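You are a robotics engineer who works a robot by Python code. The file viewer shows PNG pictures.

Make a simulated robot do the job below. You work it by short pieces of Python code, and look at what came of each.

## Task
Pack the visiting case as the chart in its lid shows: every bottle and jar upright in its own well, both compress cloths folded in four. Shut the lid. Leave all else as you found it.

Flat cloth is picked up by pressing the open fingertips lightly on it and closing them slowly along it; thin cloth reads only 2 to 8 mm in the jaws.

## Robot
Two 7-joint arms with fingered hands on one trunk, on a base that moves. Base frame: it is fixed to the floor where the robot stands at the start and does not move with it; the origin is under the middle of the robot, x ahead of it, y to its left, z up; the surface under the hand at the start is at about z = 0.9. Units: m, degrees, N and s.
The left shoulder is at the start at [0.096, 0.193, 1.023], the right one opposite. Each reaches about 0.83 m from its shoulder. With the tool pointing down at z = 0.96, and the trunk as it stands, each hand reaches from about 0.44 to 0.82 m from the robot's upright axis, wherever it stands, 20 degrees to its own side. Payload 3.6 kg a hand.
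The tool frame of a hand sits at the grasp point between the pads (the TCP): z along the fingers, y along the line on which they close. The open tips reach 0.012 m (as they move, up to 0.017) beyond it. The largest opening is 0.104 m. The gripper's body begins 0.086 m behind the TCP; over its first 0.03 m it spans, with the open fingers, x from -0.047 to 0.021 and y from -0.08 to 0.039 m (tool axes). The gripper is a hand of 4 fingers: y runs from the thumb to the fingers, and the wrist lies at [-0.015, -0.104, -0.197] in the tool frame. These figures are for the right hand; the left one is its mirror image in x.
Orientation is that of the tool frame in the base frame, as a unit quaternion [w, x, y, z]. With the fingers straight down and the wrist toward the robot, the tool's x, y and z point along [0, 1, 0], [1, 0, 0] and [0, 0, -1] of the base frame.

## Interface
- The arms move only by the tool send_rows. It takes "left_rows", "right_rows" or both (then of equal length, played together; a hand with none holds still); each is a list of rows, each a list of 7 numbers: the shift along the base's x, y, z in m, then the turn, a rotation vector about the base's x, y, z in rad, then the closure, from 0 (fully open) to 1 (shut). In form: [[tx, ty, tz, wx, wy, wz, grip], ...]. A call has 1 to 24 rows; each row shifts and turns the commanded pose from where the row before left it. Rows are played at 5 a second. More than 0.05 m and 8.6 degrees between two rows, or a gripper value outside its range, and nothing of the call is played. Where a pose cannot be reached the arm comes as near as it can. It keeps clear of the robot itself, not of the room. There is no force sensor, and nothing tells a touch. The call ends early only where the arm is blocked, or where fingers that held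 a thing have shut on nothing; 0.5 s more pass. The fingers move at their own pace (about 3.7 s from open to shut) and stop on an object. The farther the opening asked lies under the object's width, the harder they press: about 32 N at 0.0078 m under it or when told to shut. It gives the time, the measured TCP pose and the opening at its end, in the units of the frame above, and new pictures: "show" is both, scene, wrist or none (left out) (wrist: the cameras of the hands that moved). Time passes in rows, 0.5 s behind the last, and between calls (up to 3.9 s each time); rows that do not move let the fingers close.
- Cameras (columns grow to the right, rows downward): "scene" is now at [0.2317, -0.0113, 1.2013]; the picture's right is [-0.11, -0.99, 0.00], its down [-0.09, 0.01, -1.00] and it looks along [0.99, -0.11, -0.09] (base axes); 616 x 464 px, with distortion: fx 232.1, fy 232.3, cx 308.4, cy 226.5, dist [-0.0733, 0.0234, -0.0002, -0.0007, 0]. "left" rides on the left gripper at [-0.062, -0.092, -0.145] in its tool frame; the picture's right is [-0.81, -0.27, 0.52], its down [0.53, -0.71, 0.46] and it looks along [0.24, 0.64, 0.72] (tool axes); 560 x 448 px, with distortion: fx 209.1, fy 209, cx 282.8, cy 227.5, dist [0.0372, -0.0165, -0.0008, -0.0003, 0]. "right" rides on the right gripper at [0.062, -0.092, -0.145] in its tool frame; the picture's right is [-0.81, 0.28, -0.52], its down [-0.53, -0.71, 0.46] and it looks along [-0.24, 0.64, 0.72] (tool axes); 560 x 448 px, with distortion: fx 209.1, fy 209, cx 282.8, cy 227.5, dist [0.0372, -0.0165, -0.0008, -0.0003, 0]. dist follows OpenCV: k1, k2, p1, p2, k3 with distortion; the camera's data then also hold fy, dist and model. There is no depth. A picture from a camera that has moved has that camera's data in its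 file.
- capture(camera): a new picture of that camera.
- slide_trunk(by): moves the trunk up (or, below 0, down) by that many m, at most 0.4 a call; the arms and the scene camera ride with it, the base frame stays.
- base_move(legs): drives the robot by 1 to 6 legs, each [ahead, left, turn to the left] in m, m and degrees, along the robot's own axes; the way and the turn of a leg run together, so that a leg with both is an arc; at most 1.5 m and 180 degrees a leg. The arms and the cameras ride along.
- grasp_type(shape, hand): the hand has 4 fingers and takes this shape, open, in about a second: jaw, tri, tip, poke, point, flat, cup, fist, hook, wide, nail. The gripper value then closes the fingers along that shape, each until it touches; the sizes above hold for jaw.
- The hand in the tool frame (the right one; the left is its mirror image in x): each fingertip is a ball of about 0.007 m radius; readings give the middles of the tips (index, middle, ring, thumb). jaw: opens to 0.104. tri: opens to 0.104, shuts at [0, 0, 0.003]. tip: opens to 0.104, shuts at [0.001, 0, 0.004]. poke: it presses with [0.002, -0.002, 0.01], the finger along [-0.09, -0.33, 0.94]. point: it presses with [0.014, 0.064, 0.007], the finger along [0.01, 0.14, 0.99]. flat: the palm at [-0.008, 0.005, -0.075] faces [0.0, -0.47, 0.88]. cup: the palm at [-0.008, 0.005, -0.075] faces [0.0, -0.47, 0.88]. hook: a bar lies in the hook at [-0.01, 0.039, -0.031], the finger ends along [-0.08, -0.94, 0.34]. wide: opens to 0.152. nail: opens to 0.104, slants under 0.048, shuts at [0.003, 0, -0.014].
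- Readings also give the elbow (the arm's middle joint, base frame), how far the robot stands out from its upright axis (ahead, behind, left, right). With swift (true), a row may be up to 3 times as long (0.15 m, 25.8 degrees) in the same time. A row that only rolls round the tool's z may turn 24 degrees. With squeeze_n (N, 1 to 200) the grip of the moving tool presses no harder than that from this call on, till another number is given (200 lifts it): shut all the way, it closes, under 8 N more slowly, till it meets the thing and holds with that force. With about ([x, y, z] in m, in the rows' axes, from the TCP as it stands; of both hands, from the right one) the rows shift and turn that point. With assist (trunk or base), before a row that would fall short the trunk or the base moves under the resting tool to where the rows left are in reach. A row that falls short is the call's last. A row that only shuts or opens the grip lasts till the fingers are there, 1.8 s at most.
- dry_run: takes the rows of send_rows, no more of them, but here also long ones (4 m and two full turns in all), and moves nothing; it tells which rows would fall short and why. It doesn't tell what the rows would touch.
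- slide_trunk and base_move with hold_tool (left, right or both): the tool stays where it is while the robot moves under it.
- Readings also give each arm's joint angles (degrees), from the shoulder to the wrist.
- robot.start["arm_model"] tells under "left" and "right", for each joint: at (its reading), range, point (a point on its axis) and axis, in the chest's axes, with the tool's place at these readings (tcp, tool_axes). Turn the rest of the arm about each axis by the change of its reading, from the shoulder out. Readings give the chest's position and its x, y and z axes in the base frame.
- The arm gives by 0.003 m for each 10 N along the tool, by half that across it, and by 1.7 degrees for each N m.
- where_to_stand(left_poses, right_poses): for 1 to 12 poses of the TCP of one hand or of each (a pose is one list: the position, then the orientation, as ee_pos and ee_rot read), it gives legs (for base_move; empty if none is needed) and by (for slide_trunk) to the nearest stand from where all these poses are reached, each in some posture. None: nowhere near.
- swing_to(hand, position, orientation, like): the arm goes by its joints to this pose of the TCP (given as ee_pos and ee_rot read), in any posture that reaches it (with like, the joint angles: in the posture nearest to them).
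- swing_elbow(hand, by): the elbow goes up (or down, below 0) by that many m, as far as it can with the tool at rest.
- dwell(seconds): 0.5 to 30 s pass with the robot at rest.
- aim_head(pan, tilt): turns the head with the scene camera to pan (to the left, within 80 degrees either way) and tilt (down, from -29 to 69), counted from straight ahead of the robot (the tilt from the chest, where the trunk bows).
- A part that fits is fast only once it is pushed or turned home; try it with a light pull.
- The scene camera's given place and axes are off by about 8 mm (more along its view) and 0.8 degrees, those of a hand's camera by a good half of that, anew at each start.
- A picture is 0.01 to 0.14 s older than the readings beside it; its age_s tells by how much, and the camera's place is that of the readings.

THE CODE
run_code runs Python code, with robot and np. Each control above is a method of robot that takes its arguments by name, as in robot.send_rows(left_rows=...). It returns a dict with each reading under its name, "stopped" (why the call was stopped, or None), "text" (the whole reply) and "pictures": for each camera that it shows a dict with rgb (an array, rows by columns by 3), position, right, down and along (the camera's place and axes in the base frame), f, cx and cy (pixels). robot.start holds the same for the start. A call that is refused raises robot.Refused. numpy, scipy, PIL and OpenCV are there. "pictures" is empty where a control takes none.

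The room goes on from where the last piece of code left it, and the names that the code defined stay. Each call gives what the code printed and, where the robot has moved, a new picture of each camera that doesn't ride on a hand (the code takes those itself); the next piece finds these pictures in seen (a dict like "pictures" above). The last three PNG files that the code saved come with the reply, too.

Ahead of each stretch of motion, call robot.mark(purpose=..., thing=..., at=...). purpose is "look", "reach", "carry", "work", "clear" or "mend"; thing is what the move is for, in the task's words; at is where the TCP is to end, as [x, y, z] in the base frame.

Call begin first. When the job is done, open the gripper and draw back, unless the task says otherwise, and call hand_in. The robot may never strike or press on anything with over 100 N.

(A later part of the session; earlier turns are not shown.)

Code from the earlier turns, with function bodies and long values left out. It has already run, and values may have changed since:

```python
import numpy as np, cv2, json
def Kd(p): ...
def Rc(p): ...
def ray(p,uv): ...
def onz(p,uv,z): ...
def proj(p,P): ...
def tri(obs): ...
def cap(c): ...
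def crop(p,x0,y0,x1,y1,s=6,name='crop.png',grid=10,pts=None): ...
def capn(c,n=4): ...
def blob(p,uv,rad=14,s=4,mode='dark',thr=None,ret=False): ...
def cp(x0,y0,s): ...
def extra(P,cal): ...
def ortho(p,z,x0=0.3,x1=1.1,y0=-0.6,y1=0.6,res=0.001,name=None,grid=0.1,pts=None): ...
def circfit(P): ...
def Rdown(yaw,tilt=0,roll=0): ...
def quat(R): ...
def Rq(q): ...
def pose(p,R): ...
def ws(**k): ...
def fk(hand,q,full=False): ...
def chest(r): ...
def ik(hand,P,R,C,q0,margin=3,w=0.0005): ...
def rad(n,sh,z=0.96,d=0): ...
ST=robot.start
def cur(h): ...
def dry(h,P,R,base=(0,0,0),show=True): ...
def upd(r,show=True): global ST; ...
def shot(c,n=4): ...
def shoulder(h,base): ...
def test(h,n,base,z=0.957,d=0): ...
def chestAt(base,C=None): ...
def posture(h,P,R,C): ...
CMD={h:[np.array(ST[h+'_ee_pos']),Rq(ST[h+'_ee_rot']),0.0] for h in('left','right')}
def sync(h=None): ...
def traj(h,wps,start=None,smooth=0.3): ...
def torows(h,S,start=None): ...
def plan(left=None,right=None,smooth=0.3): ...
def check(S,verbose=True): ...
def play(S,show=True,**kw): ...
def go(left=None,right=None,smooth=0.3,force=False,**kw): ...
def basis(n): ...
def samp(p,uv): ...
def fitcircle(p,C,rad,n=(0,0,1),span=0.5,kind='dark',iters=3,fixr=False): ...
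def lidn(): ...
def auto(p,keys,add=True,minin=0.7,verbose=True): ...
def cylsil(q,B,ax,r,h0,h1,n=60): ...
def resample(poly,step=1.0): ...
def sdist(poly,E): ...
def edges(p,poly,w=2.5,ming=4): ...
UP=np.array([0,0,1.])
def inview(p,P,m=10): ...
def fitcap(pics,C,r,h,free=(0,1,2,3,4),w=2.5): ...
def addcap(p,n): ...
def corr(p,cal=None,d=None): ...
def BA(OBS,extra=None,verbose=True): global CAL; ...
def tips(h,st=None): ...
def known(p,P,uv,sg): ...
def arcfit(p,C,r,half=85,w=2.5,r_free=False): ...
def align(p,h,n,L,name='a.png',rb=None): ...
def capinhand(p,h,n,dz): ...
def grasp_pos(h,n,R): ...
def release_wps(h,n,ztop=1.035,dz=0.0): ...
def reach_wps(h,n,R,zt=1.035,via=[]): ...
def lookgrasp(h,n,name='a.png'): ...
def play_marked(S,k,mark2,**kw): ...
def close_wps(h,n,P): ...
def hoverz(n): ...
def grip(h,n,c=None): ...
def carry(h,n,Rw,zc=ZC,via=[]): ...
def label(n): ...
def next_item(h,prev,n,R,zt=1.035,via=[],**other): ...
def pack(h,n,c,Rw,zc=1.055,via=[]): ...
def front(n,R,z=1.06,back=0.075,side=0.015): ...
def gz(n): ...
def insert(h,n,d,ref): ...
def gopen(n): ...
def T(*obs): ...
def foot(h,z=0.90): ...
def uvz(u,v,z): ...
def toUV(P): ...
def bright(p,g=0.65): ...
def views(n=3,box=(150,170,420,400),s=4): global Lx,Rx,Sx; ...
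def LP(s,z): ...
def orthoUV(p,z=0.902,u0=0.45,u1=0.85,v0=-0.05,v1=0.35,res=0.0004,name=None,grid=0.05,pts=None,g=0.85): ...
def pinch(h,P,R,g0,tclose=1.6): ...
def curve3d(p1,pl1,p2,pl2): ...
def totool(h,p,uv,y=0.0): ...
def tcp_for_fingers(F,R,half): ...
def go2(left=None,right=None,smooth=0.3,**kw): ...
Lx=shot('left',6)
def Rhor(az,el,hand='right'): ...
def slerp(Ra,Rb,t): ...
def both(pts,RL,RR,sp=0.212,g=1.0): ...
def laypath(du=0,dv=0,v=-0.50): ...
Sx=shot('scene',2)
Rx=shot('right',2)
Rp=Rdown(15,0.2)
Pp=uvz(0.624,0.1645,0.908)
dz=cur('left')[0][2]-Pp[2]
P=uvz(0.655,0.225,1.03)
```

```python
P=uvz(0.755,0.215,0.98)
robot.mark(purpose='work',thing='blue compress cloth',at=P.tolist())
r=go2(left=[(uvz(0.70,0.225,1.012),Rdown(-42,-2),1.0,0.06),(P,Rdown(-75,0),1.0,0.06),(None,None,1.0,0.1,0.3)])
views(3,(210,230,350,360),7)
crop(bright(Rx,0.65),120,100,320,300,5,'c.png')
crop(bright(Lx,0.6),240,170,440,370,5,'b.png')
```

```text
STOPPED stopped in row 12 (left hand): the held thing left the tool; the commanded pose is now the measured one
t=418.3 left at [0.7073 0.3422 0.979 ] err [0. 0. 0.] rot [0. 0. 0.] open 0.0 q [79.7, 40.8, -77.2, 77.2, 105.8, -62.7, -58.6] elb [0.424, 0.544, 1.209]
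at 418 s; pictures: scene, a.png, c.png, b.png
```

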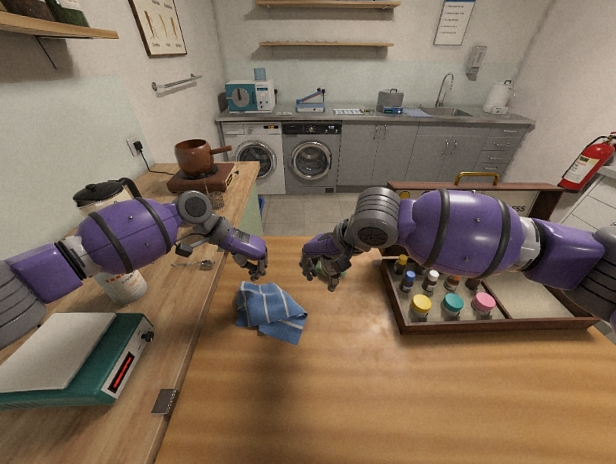

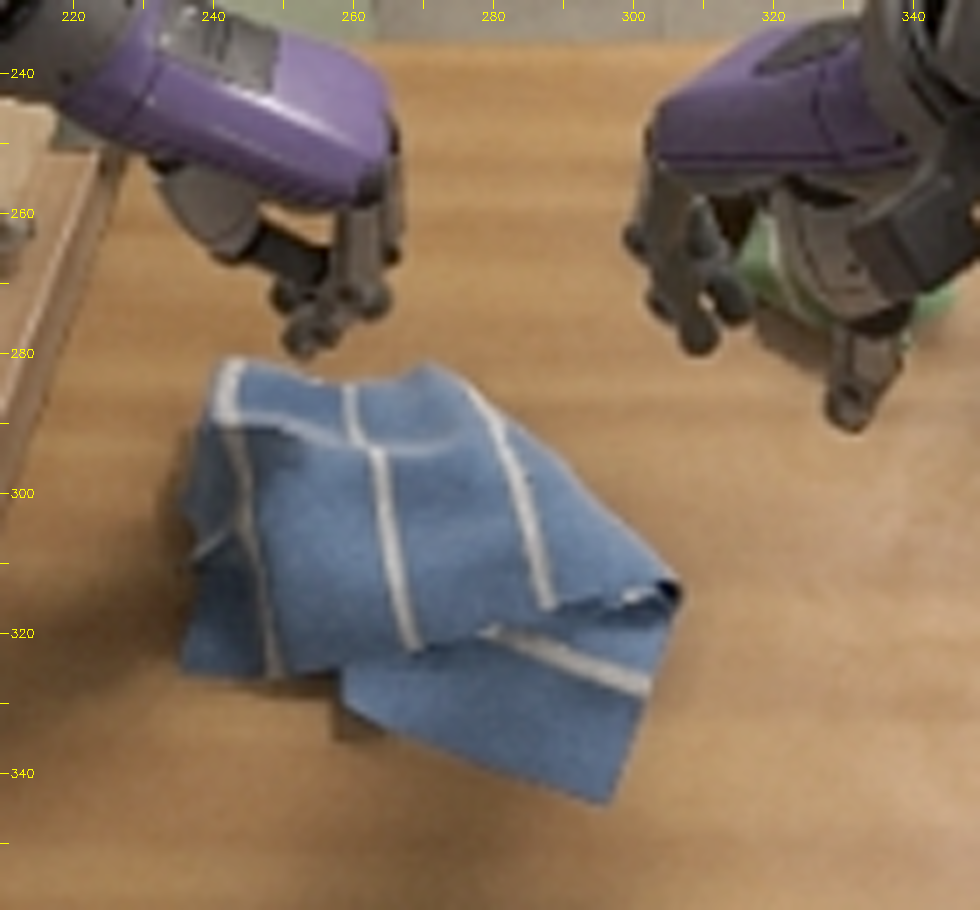

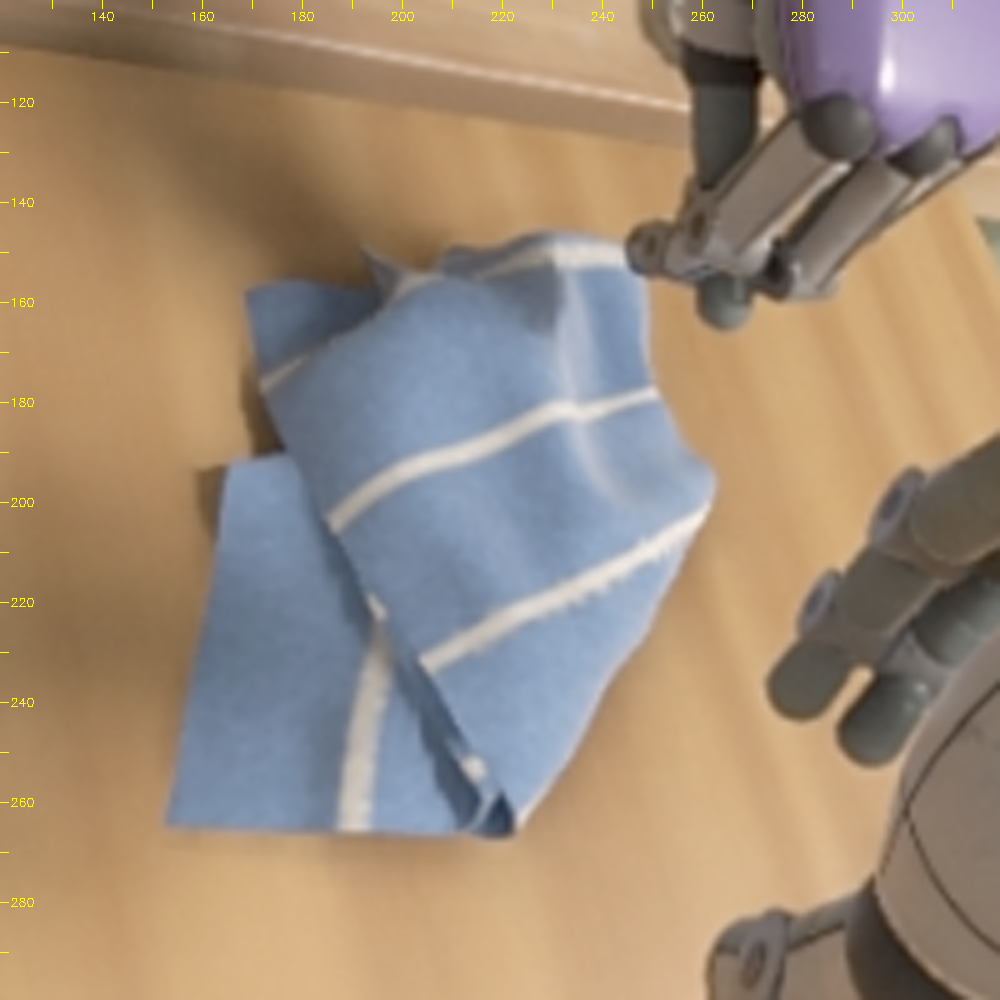

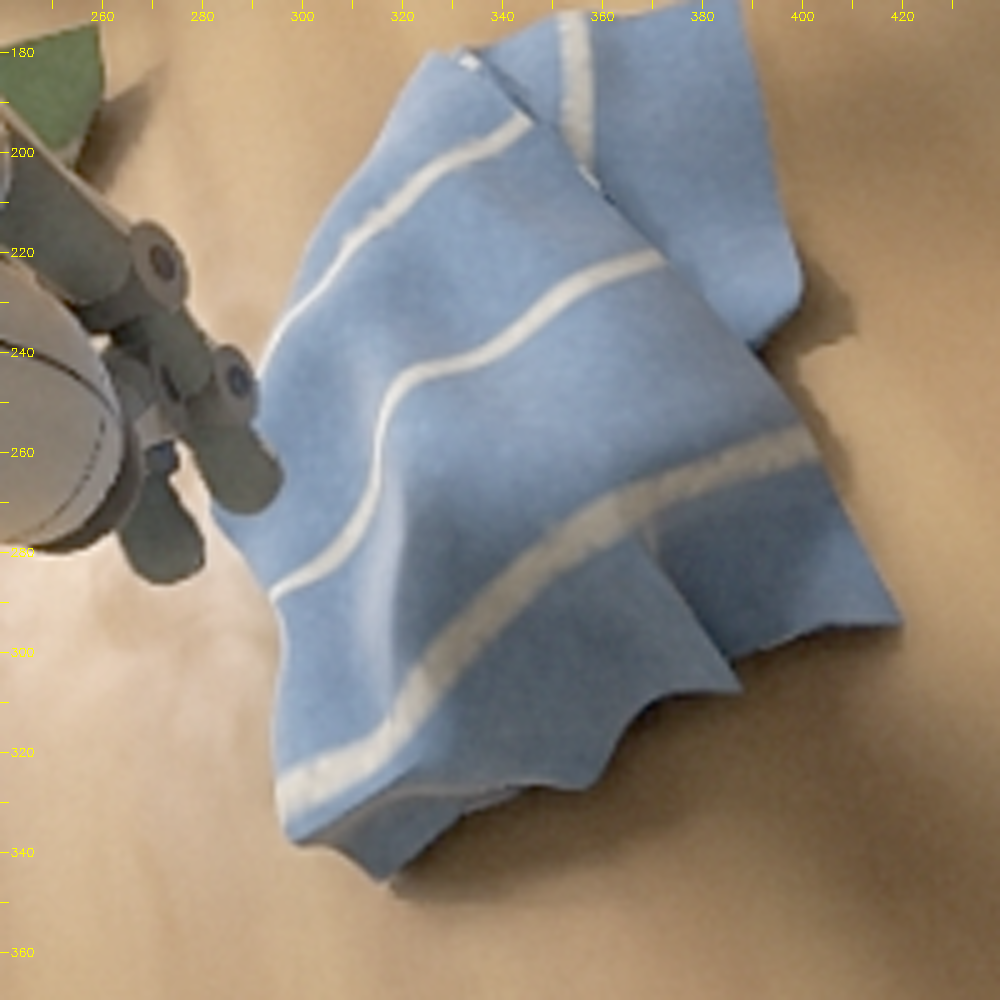

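```python
for nm,obs in [('C',[(Sx,(235.5,325)),(Rx,(168.5,158)),(Lx,(420,294.5))]),('kink',[(Sx,(237,309)),(Rx,(191.5,148)),(Lx,(388,308))]),('s5 open',[(Sx,(248.5,326)),(Rx,(172,177)),(Lx,(402,258))]),('s4 open',[(Sx,(268.5,322.5)),(Rx,(186,205)),(Lx,(371,222))]),('s3 open',[(Sx,(288,316)),(Rx,(204,233)),(Lx,(345,194))]),('s5 crease',[(Sx,(243,281)),(Rx,(248,151)),(Lx,(296,331))]),('s4 crease',[(Sx,(259,284.5)),(Rx,(251,178)),(Lx,(294,289))]),('s5 hump',[(Sx,(242,289)),(Rx,(231,151)),(Lx,(319,314))]),('s4 hump',[(Sx,(262,293)),(Rx,(232,181.5)),(Lx,(319,247))]),('D',[(Sx,(296.5,344.5)),(Rx,(152.5,264.5))]),('Dedge end',[(Sx,(258,330)),(Rx,(165,192)),(Lx,(399,228))])]:
    print(nm,toUV(T(*obs)).round(3))
orthoUV(Sx,0.91,0.55,0.83,0.02,0.32,0.0003,'a.png')
print(np.array(ST['left_fingertips']))
```

```text
[0.6095 0.367  0.8994] [[-0.1, 0.3], [0.8, -0.1], [0.2, -0.3]]
C [0.664 0.256 0.899]
[0.6386 0.3753 0.9187] [[-1.7, 1.0], [1.4, 0.8], [-2.8, -3.0]]
kink [0.694 0.259 0.919]
[0.6118 0.3326 0.9033] [[0.4, -0.0], [0.2, -0.3], [0.7, 0.3]]
s5 open [0.66  0.221 0.903]
[0.6266 0.2864 0.909 ] [[0.3, -0.3], [0.5, -0.1], [1.3, 0.1]]
s4 open [0.667 0.173 0.909]
[0.6446 0.2422 0.919 ] [[0.1, 0.2], [0.8, -0.3], [0.5, -0.1]]
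s3 open [0.677 0.127 0.919]
[0.7239 0.3873 0.9257] [[-0.1, -0.4], [-0.4, 0.4], [0.2, -0.1]]
s5 crease [0.78  0.256 0.926]
[0.7276 0.3431 0.9143] [[0.3, -0.1], [0.1, -0.3], [0.7, 0.3]]
s4 crease [0.776 0.212 0.914]
[0.6941 0.3768 0.9302] [[0.2, -0.0], [1.0, -0.2], [2.0, 0.1]]
s5 hump [0.749 0.251 0.93 ]
[0.6827 0.3146 0.9404] [[1.0, 0.7], [0.0, -1.8], [-0.6, 0.8]]
s4 hump [0.727 0.191 0.94 ]
[0.5888 0.2106 0.9003] [[0.1, 0.0], [0.1, -0.1]]
D [0.616 0.105 0.9  ]
[0.6032 0.304  0.9098] [[0.7, -0.1], [1.0, -0.6], [2.0, 0.3]]
Dedge end [0.647 0.195 0.91 ]
[[-0.0069 -0.0034 -0.0004]
 [ 0.0097 -0.0075 -0.0042]
 [ 0.025  -0.0037 -0.066 ]
 [-0.0006  0.0237 -0.011 ]]
at 418 s; pictures: a.png
```

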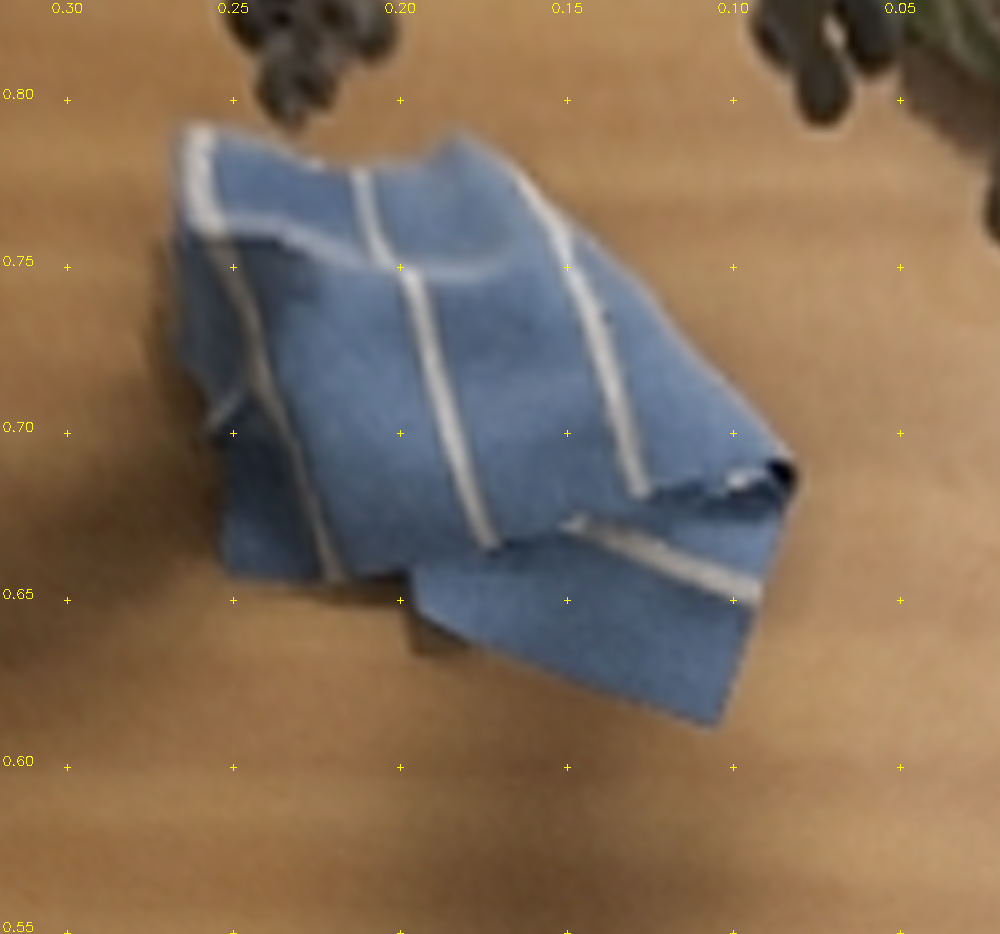

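```python
def presspinch(h,P,R,g0,pre=None,other=None,g1=1.0,tclose=None,mindz=0.0025):
    W=(pre or [])+[(P+UP*0.025,R,g0,0.10),(P,R,g0,0.035),(None,None,g0,0.1,0.2)]
    kw={h:W}
    if other: kw['left' if h=='right' else 'right']=other
    go2(**kw); dz=cur(h)[0][2]-P[2]; print('press',round(dz,4),toUV(tips(h)[[0,1,3]]).round(4).tolist())
    if dz<mindz:
        go2(**{h:[(P-UP*(0.0045-dz),R,g0,0.02),(None,None,g0,0.1,0.2)]}); print('press2',cur(h)[0][2]-CMD[h][0][2])
    return go2(**{h:[(None,None,g1,0.1,tclose or (g1-g0)*4.4),(None,None,g1,0.1,0.3)]})
Rp=Rdown(81,0.2); Pp=uvz(0.640,0.134,0.9072)
robot.mark(purpose='mend',thing='blue compress cloth',at=Pp.tolist())
r=presspinch('right',Pp,Rp,0.62,pre=[(uvz(0.645,0.12,0.975),Rp,0.62,0.12)],other=[(uvz(0.72,0.29,1.07),Rdown(-80,30),0.5,0.1,1.9)])
print(toUV(tips('right')).round(4))
views(3,(210,250,350,380),7)
crop(bright(Rx,0.65),170,140,370,340,5,'c.png')
```

```text
t=421.2 left at [0.6584 0.411  1.07  ] err [-0.3  0.4  0. ] rot [ 0.1 -0.1  0.1] open 0.0495 q [68.2, 54.9, -57.2, 73.9, 137.6, -76.9, -85.2] elb [0.351, 0.591, 1.2011]
t=421.2 right at [0.6062 0.2442 0.9122] err [-0.8  1.1  5. ] rot [-0.2 -0.1  0.1] open 0.0394 q [75.5, 29.9, -93.2, 103.3, 59.6, -43.2, 7.5] elb [0.561, -0.14, 1.172]
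press 0.005 [[0.639, 0.1631, 0.9072], [0.6562, 0.1571, 0.908], [0.6306, 0.1083, 0.9091]]
STOPPED stopped in row 12 (right hand): the held thing left the tool; the commanded pose is now the measured one
t=426.1 right at [0.6074 0.244  0.9125] err [0. 0. 0.] rot [0. 0. 0.] open 0.0 q [75.4, 30.3, -93.0, 103.5, 59.5, -42.8, 7.3] elb [0.56, -0.142, 1.171]
[[0.6323 0.1403 0.9085]
 [0.6473 0.1252 0.9131]
 [0.6621 0.12   0.9716]
 [0.6441 0.1477 0.9145]]
at 427 s; pictures: scene, a.png, b.png, c.png
```

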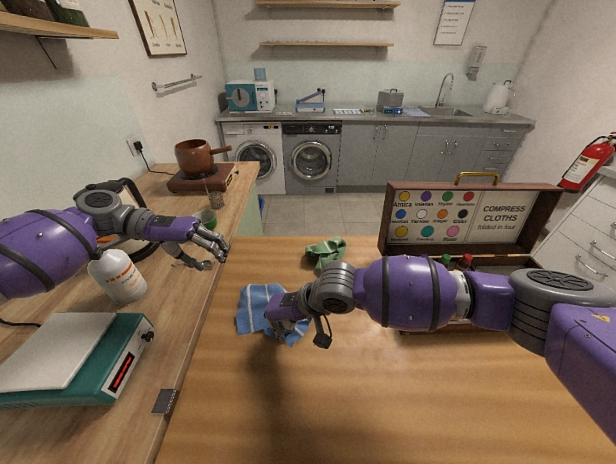

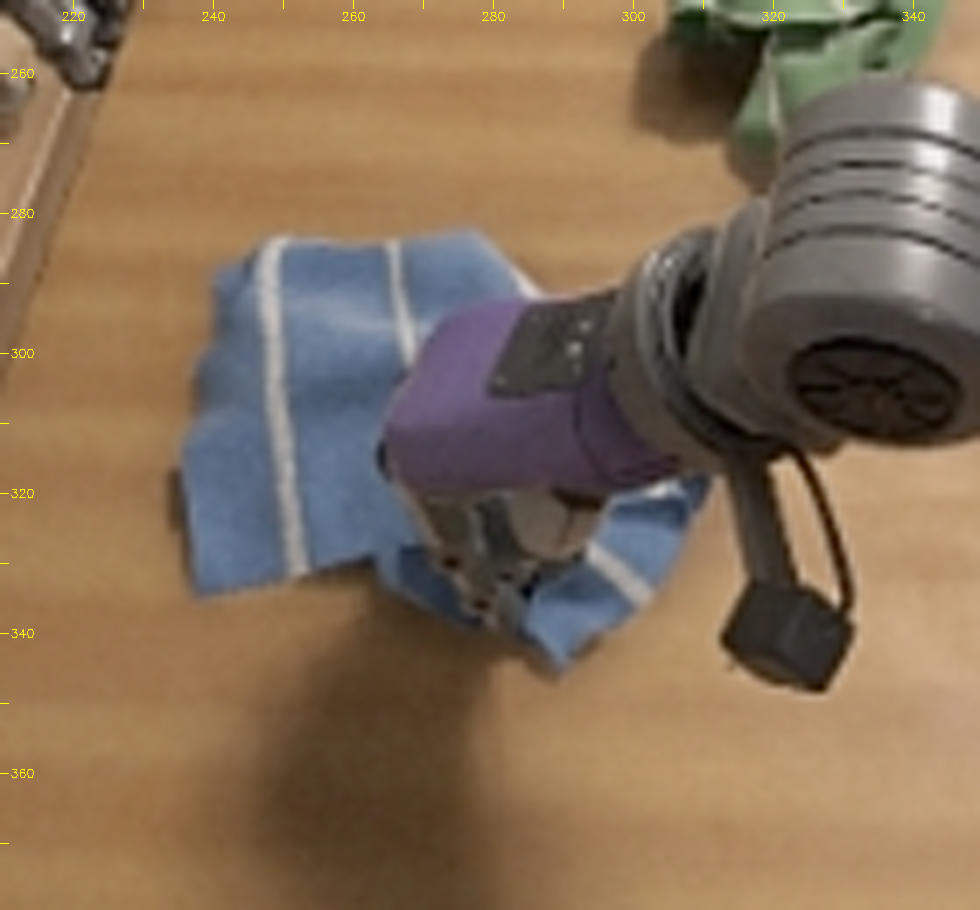

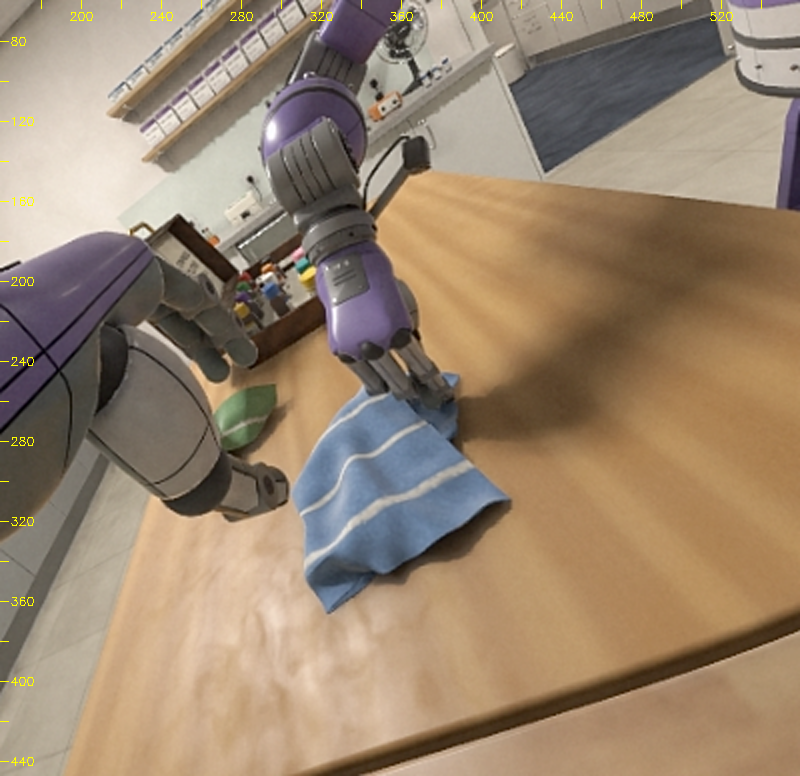

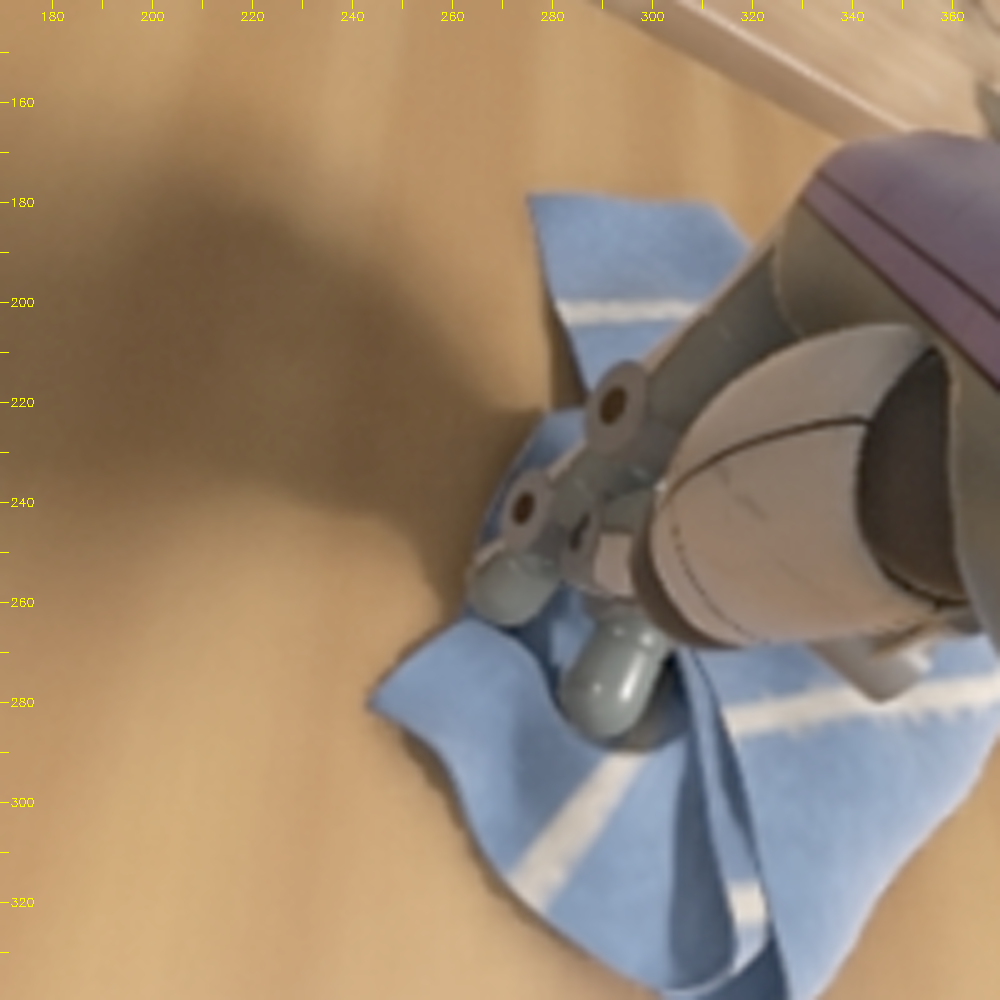

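```python
P=uvz(0.640,0.134,0.938)
r=go2(right=[(P,Rp,1.0,0.04),(None,None,1.0,0.1,0.2)])
print(np.array(ST['right_fingertips']))
views(3,(210,250,350,380),7)
crop(bright(Rx,0.65),170,140,370,340,5,'c.png')
crop(bright(Lx,0.65),290,190,440,380,5,'b.png')
```

```text
t=430.8 right at [0.6076 0.2437 0.9371] err [ 0.6  0.6 -0.9] rot [ 0.1 -0.1  0.1] open 0.0 q [77.5, 31.1, -91.7, 106.2, 61.2, -45.4, 8.3] elb [0.564, -0.146, 1.182]
[[ 0.0107  0.0034  0.0042]
 [-0.0103 -0.0021 -0.0007]
 [-0.0253 -0.0074 -0.0599]
 [ 0.001   0.008   0.0003]]
at 432 s; pictures: scene, a.png, c.png, b.png
```

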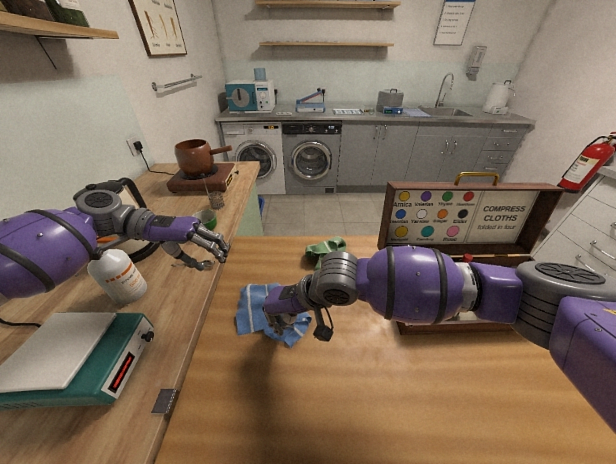

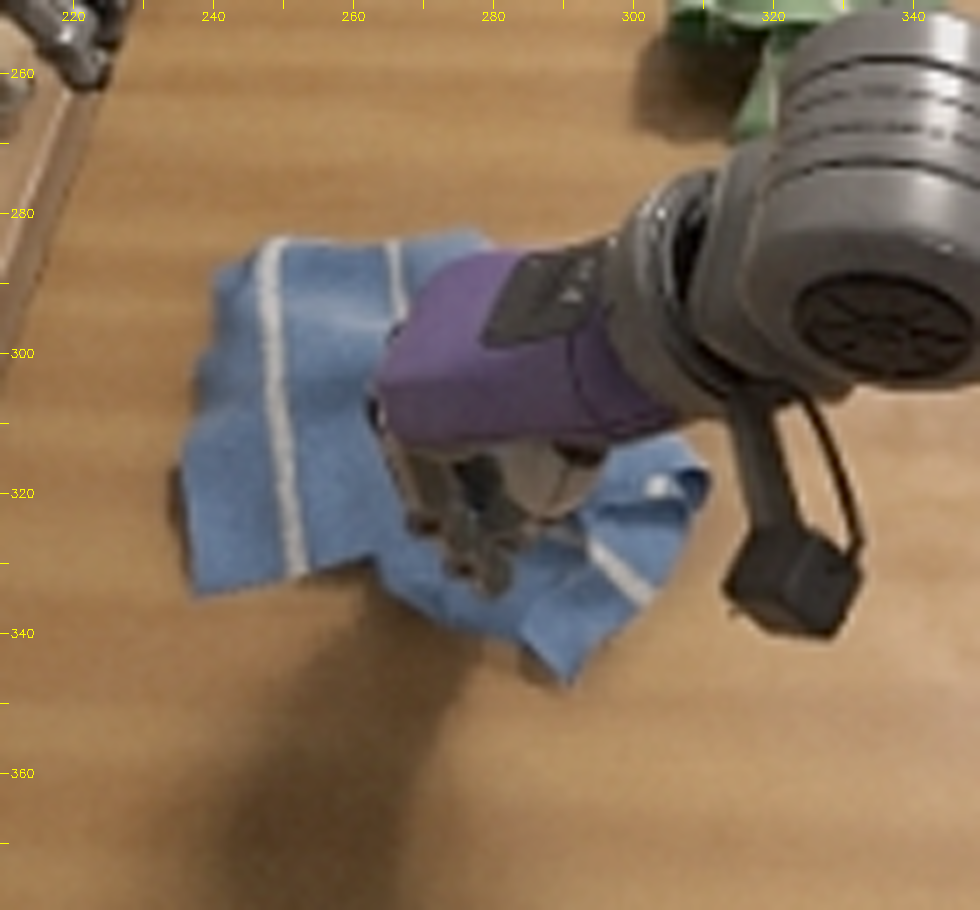

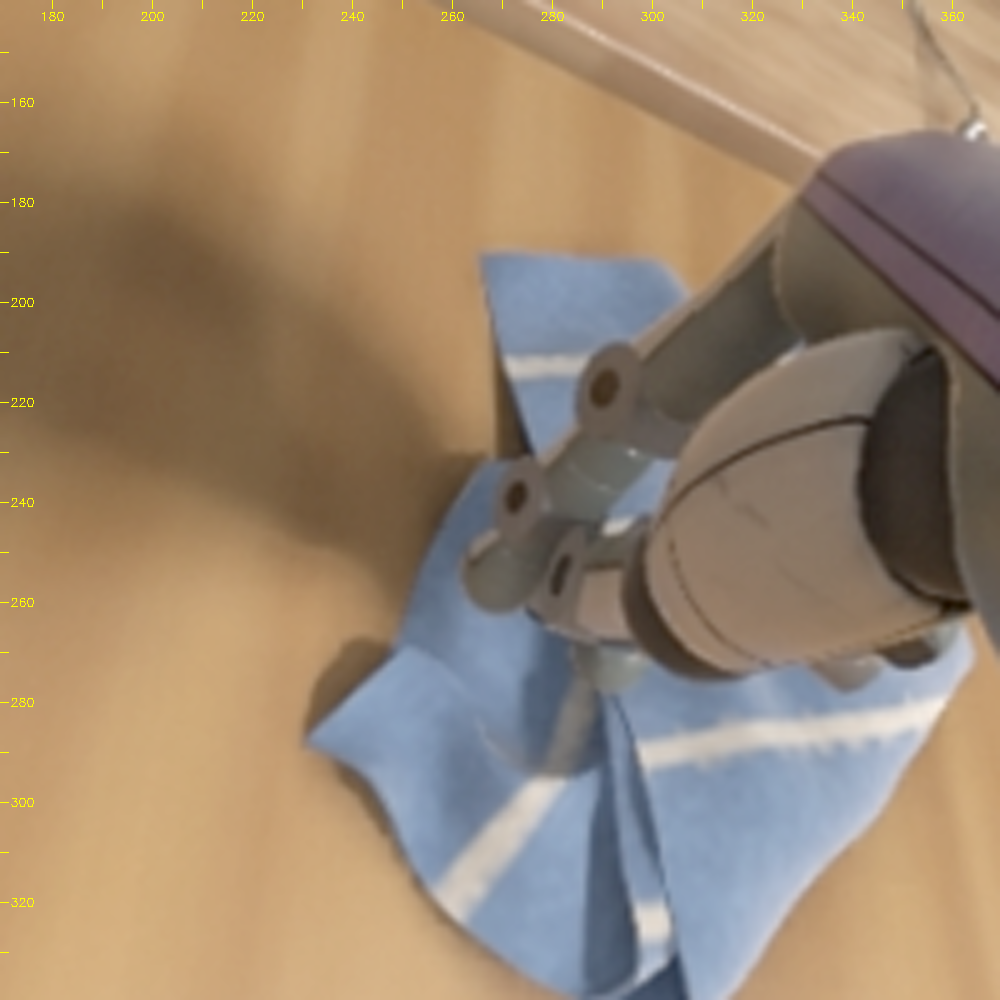

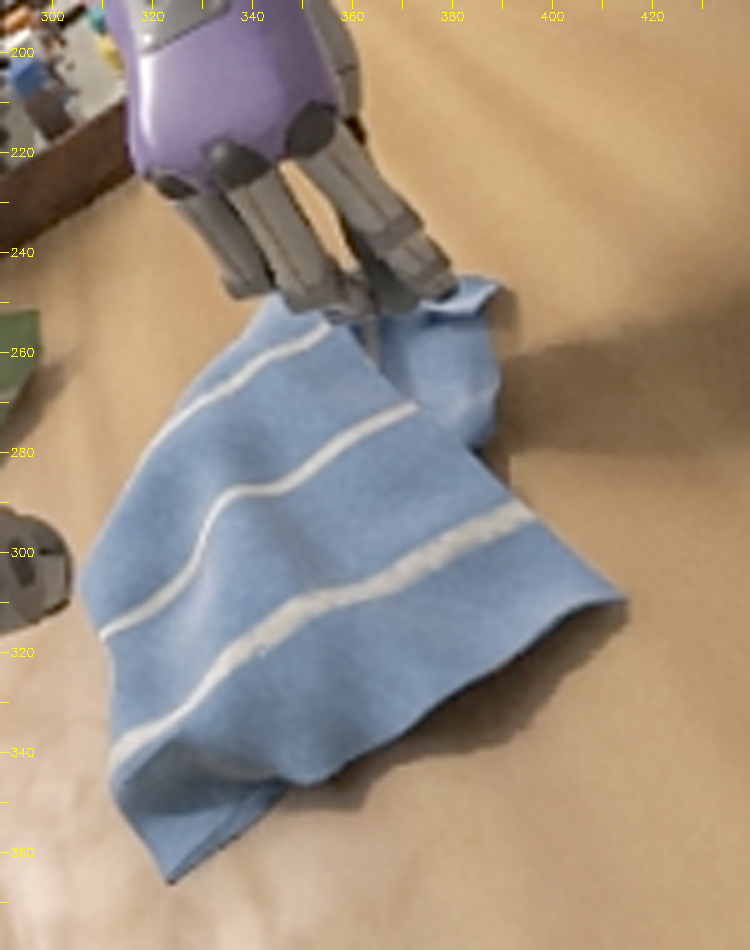

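```python
r=robot.grasp_type(shape='tip',hand='right'); upd(r,True); sync(); CMD['right'][2]=0.0
print(np.array(ST['right_fingertips']),r['right_opening'])
views(3,(240,290,330,365),11)
crop(bright(Rx,0.65),190,200,330,360,6,'c.png')
crop(bright(Lx,0.65),330,220,430,320,9,'b.png')
```

```text
t 432.4 stopped: None
left [0.6585, 0.4109, 1.0701] [0.257, 0.962, 0.085, 0.024] open 0.0495 q [68.2, 55.0, -57.2, 74.2, 137.5, -76.8, -85.1] elb [0.351, 0.592, 1.202]
right [0.6075, 0.2437, 0.937] [0.001, 0.078, 0.997, 0.003] open 0.0903 q [77.5, 31.1, -91.7, 106.2, 61.2, -45.4, 8.3] elb [0.564, -0.146, 1.182]
[[ 0.0043  0.0581  0.0029]
 [-0.011  -0.0034 -0.046 ]
 [-0.0247 -0.0068 -0.0547]
 [-0.0013 -0.0586  0.0021]] 0.0903
at 433 s; pictures: scene, a.png, c.png, b.png
```

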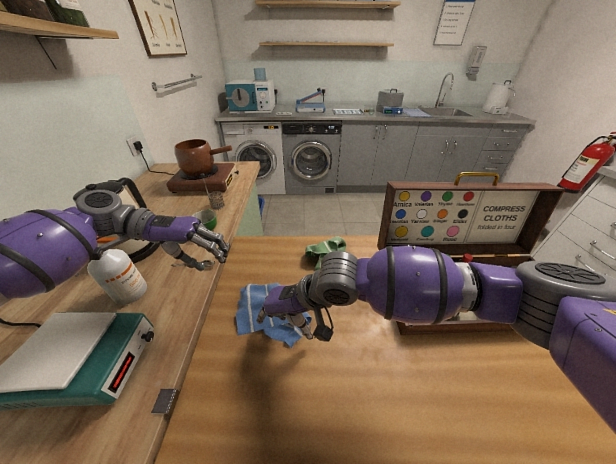

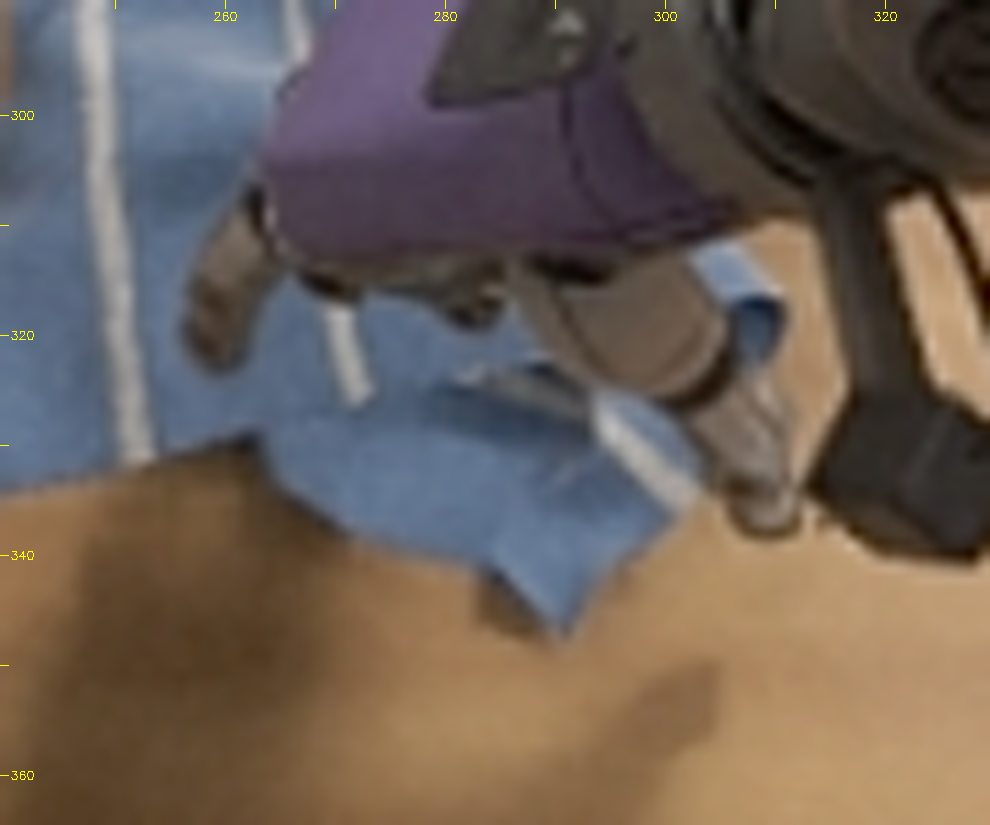

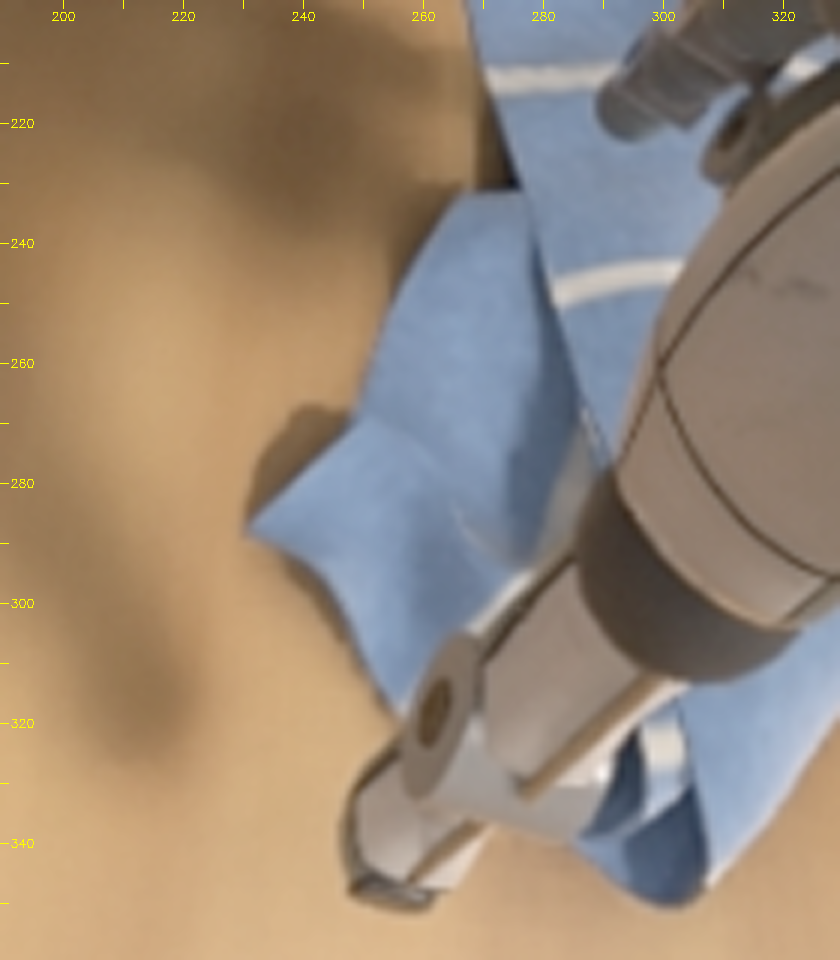

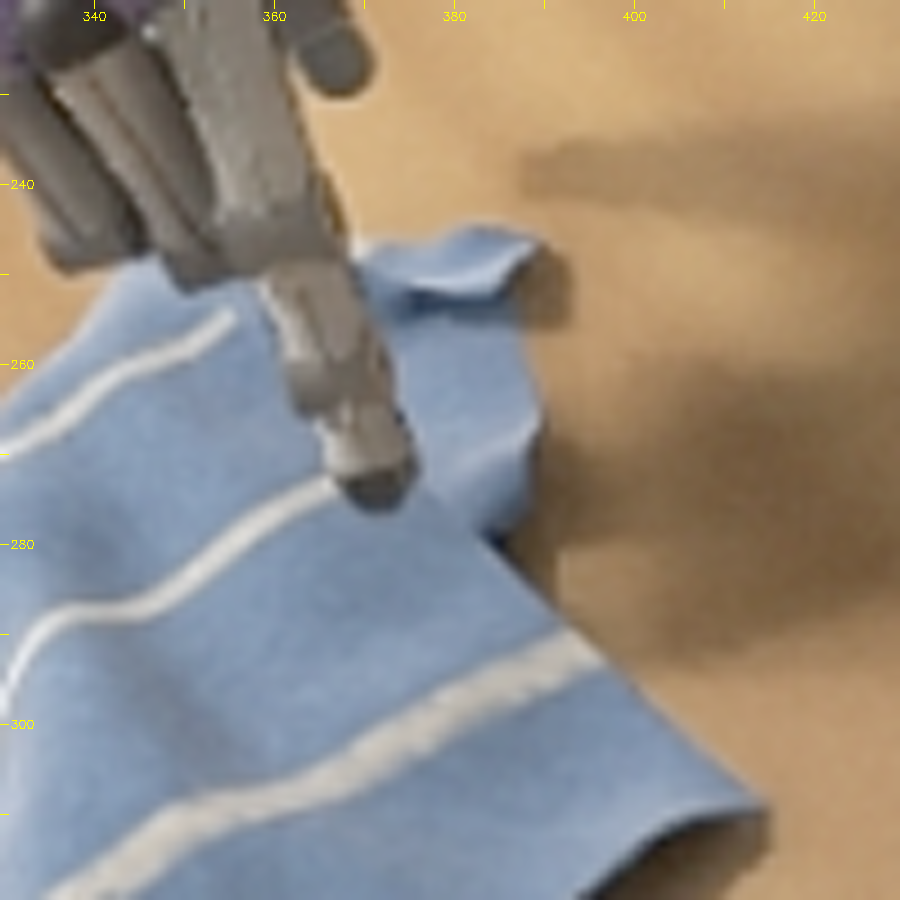

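```python
for nm,obs in [('D',[(Sx,(291,347.5)),(Rx,(230.5,287.5)),(Lx,(389.5,247))]),('kink',[(Sx,(284,341.5)),(Rx,(249.5,269)),(Lx,(384,252))]),('edge',[(Sx,(264.5,333.5)),(Rx,(265,232))]),('s1',[(Sx,(302,335.5)),(Rx,(258,321))]),('s4open',[(Sx,(272.5,326)),(Rx,(282,248))])]:
    print(nm,toUV(T(*obs)).round(4))
orthoUV(Sx,0.902,0.57,0.70,0.05,0.22,0.00017,'a.png',grid=0.02)
```

```text
[0.5811 0.2215 0.8998] [[0.2, -0.4], [1.5, 0.5], [1.5, -0.1]]
D [0.6108 0.1172 0.8998]
[0.5904 0.2396 0.9078] [[0.1, -1.3], [0.6, 1.1], [2.3, -0.2]]
kink [0.6231 0.1335 0.9078]
[0.5979 0.2888 0.9057] [[-0.0, 0.5], [1.0, 0.0]]
edge [0.6389 0.1806 0.9057]
[0.614  0.2028 0.8953] [[0.0, 0.0], [0.0, -0.0]]
s1 [0.6399 0.0931 0.8953]
[0.6173 0.2743 0.9117] [[0.0, 0.0], [-0.0, -0.0]]
s4open [0.6556 0.1629 0.9117]
at 433 s; pictures: a.png
```

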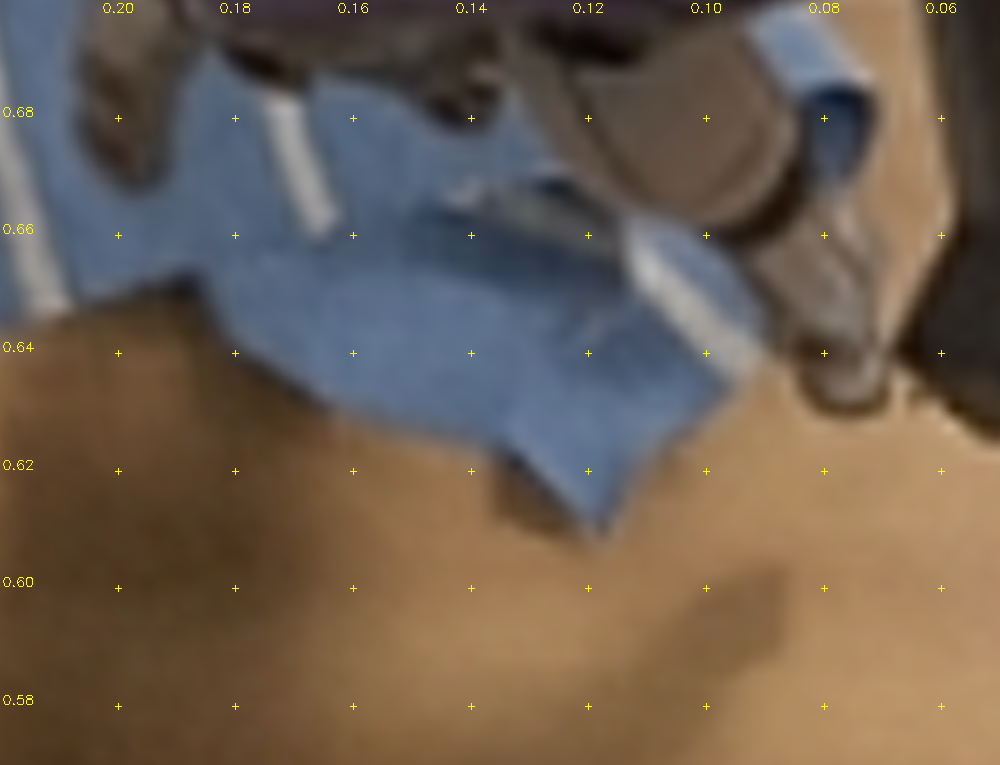

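```python
def presspinch(h,P,R,g0,pre=None,other=None,g1=1.0,tclose=None,mindz=0.0025,sq=10):
    W=(pre or [])+[(P+UP*0.022,R,g0,0.10),(P,R,g0,0.035),(None,None,g0,0.1,0.2)]
    kw={h:W}
    if other: kw['left' if h=='right' else 'right']=other
    go2(**kw); dz=cur(h)[0][2]-P[2]; print('press',round(dz,4),toUV(tips(h)[[0,1,3]]).round(4).tolist())
    if dz<mindz:
        go2(**{h:[(P-UP*(0.0045-dz),R,g0,0.02),(None,None,g0,0.1,0.2)]}); print('press2',cur(h)[0][2]-CMD[h][0][2])
    r=go2(**{h:[(None,None,g1,0.1,tclose or (g1-g0)*4.4),(None,None,g1,0.1,0.3)]},squeeze_n=sq)
    print(np.array(ST[h+'_fingertips'])[[0,1,3]].tolist()); return r
Rp=Rdown(80,0.2); Pp=uvz(0.6345,0.136,0.908)
robot.mark(purpose='mend',thing='blue compress cloth',at=Pp.tolist())
r=presspinch('right',Pp,Rp,0.62,pre=[(uvz(0.636,0.135,0.936),Rp,0.62,0.1,2.3)])
views(3,(240,290,330,365),11)
crop(bright(Rx,0.65),200,200,340,340,6,'c.png')
crop(bright(Lx,0.65),330,220,430,320,9,'b.png')
```

```text
t=437.2 right at [0.6016 0.2446 0.9121] err [0.4 0.5 4.1] rot [-0.1 -0.2  0.2] open 0.0418 q [74.3, 30.1, -92.4, 104.6, 57.0, -44.3, 9.9] elb [0.558, -0.142, 1.167]
press 0.0041 [[0.6449, 0.1609, 0.9084], [0.6411, 0.1302, 0.9594], [0.6249, 0.1094, 0.9086]]
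t=440.0 right at [0.6016 0.2446 0.9109] err [0.4 0.5 2.9] rot [ 0.  -0.1  0.2] open 0.0125 q [74.2, 30.1, -92.4, 104.6, 56.9, -44.1, 9.9] elb [0.558, -0.142, 1.166]
[[0.0012, 0.0082, 0.0026], [-0.0078, -0.0012, -0.0589], [0.0011, -0.0073, 0.0012]]
at 440 s; pictures: scene, a.png, c.png, b.png
```

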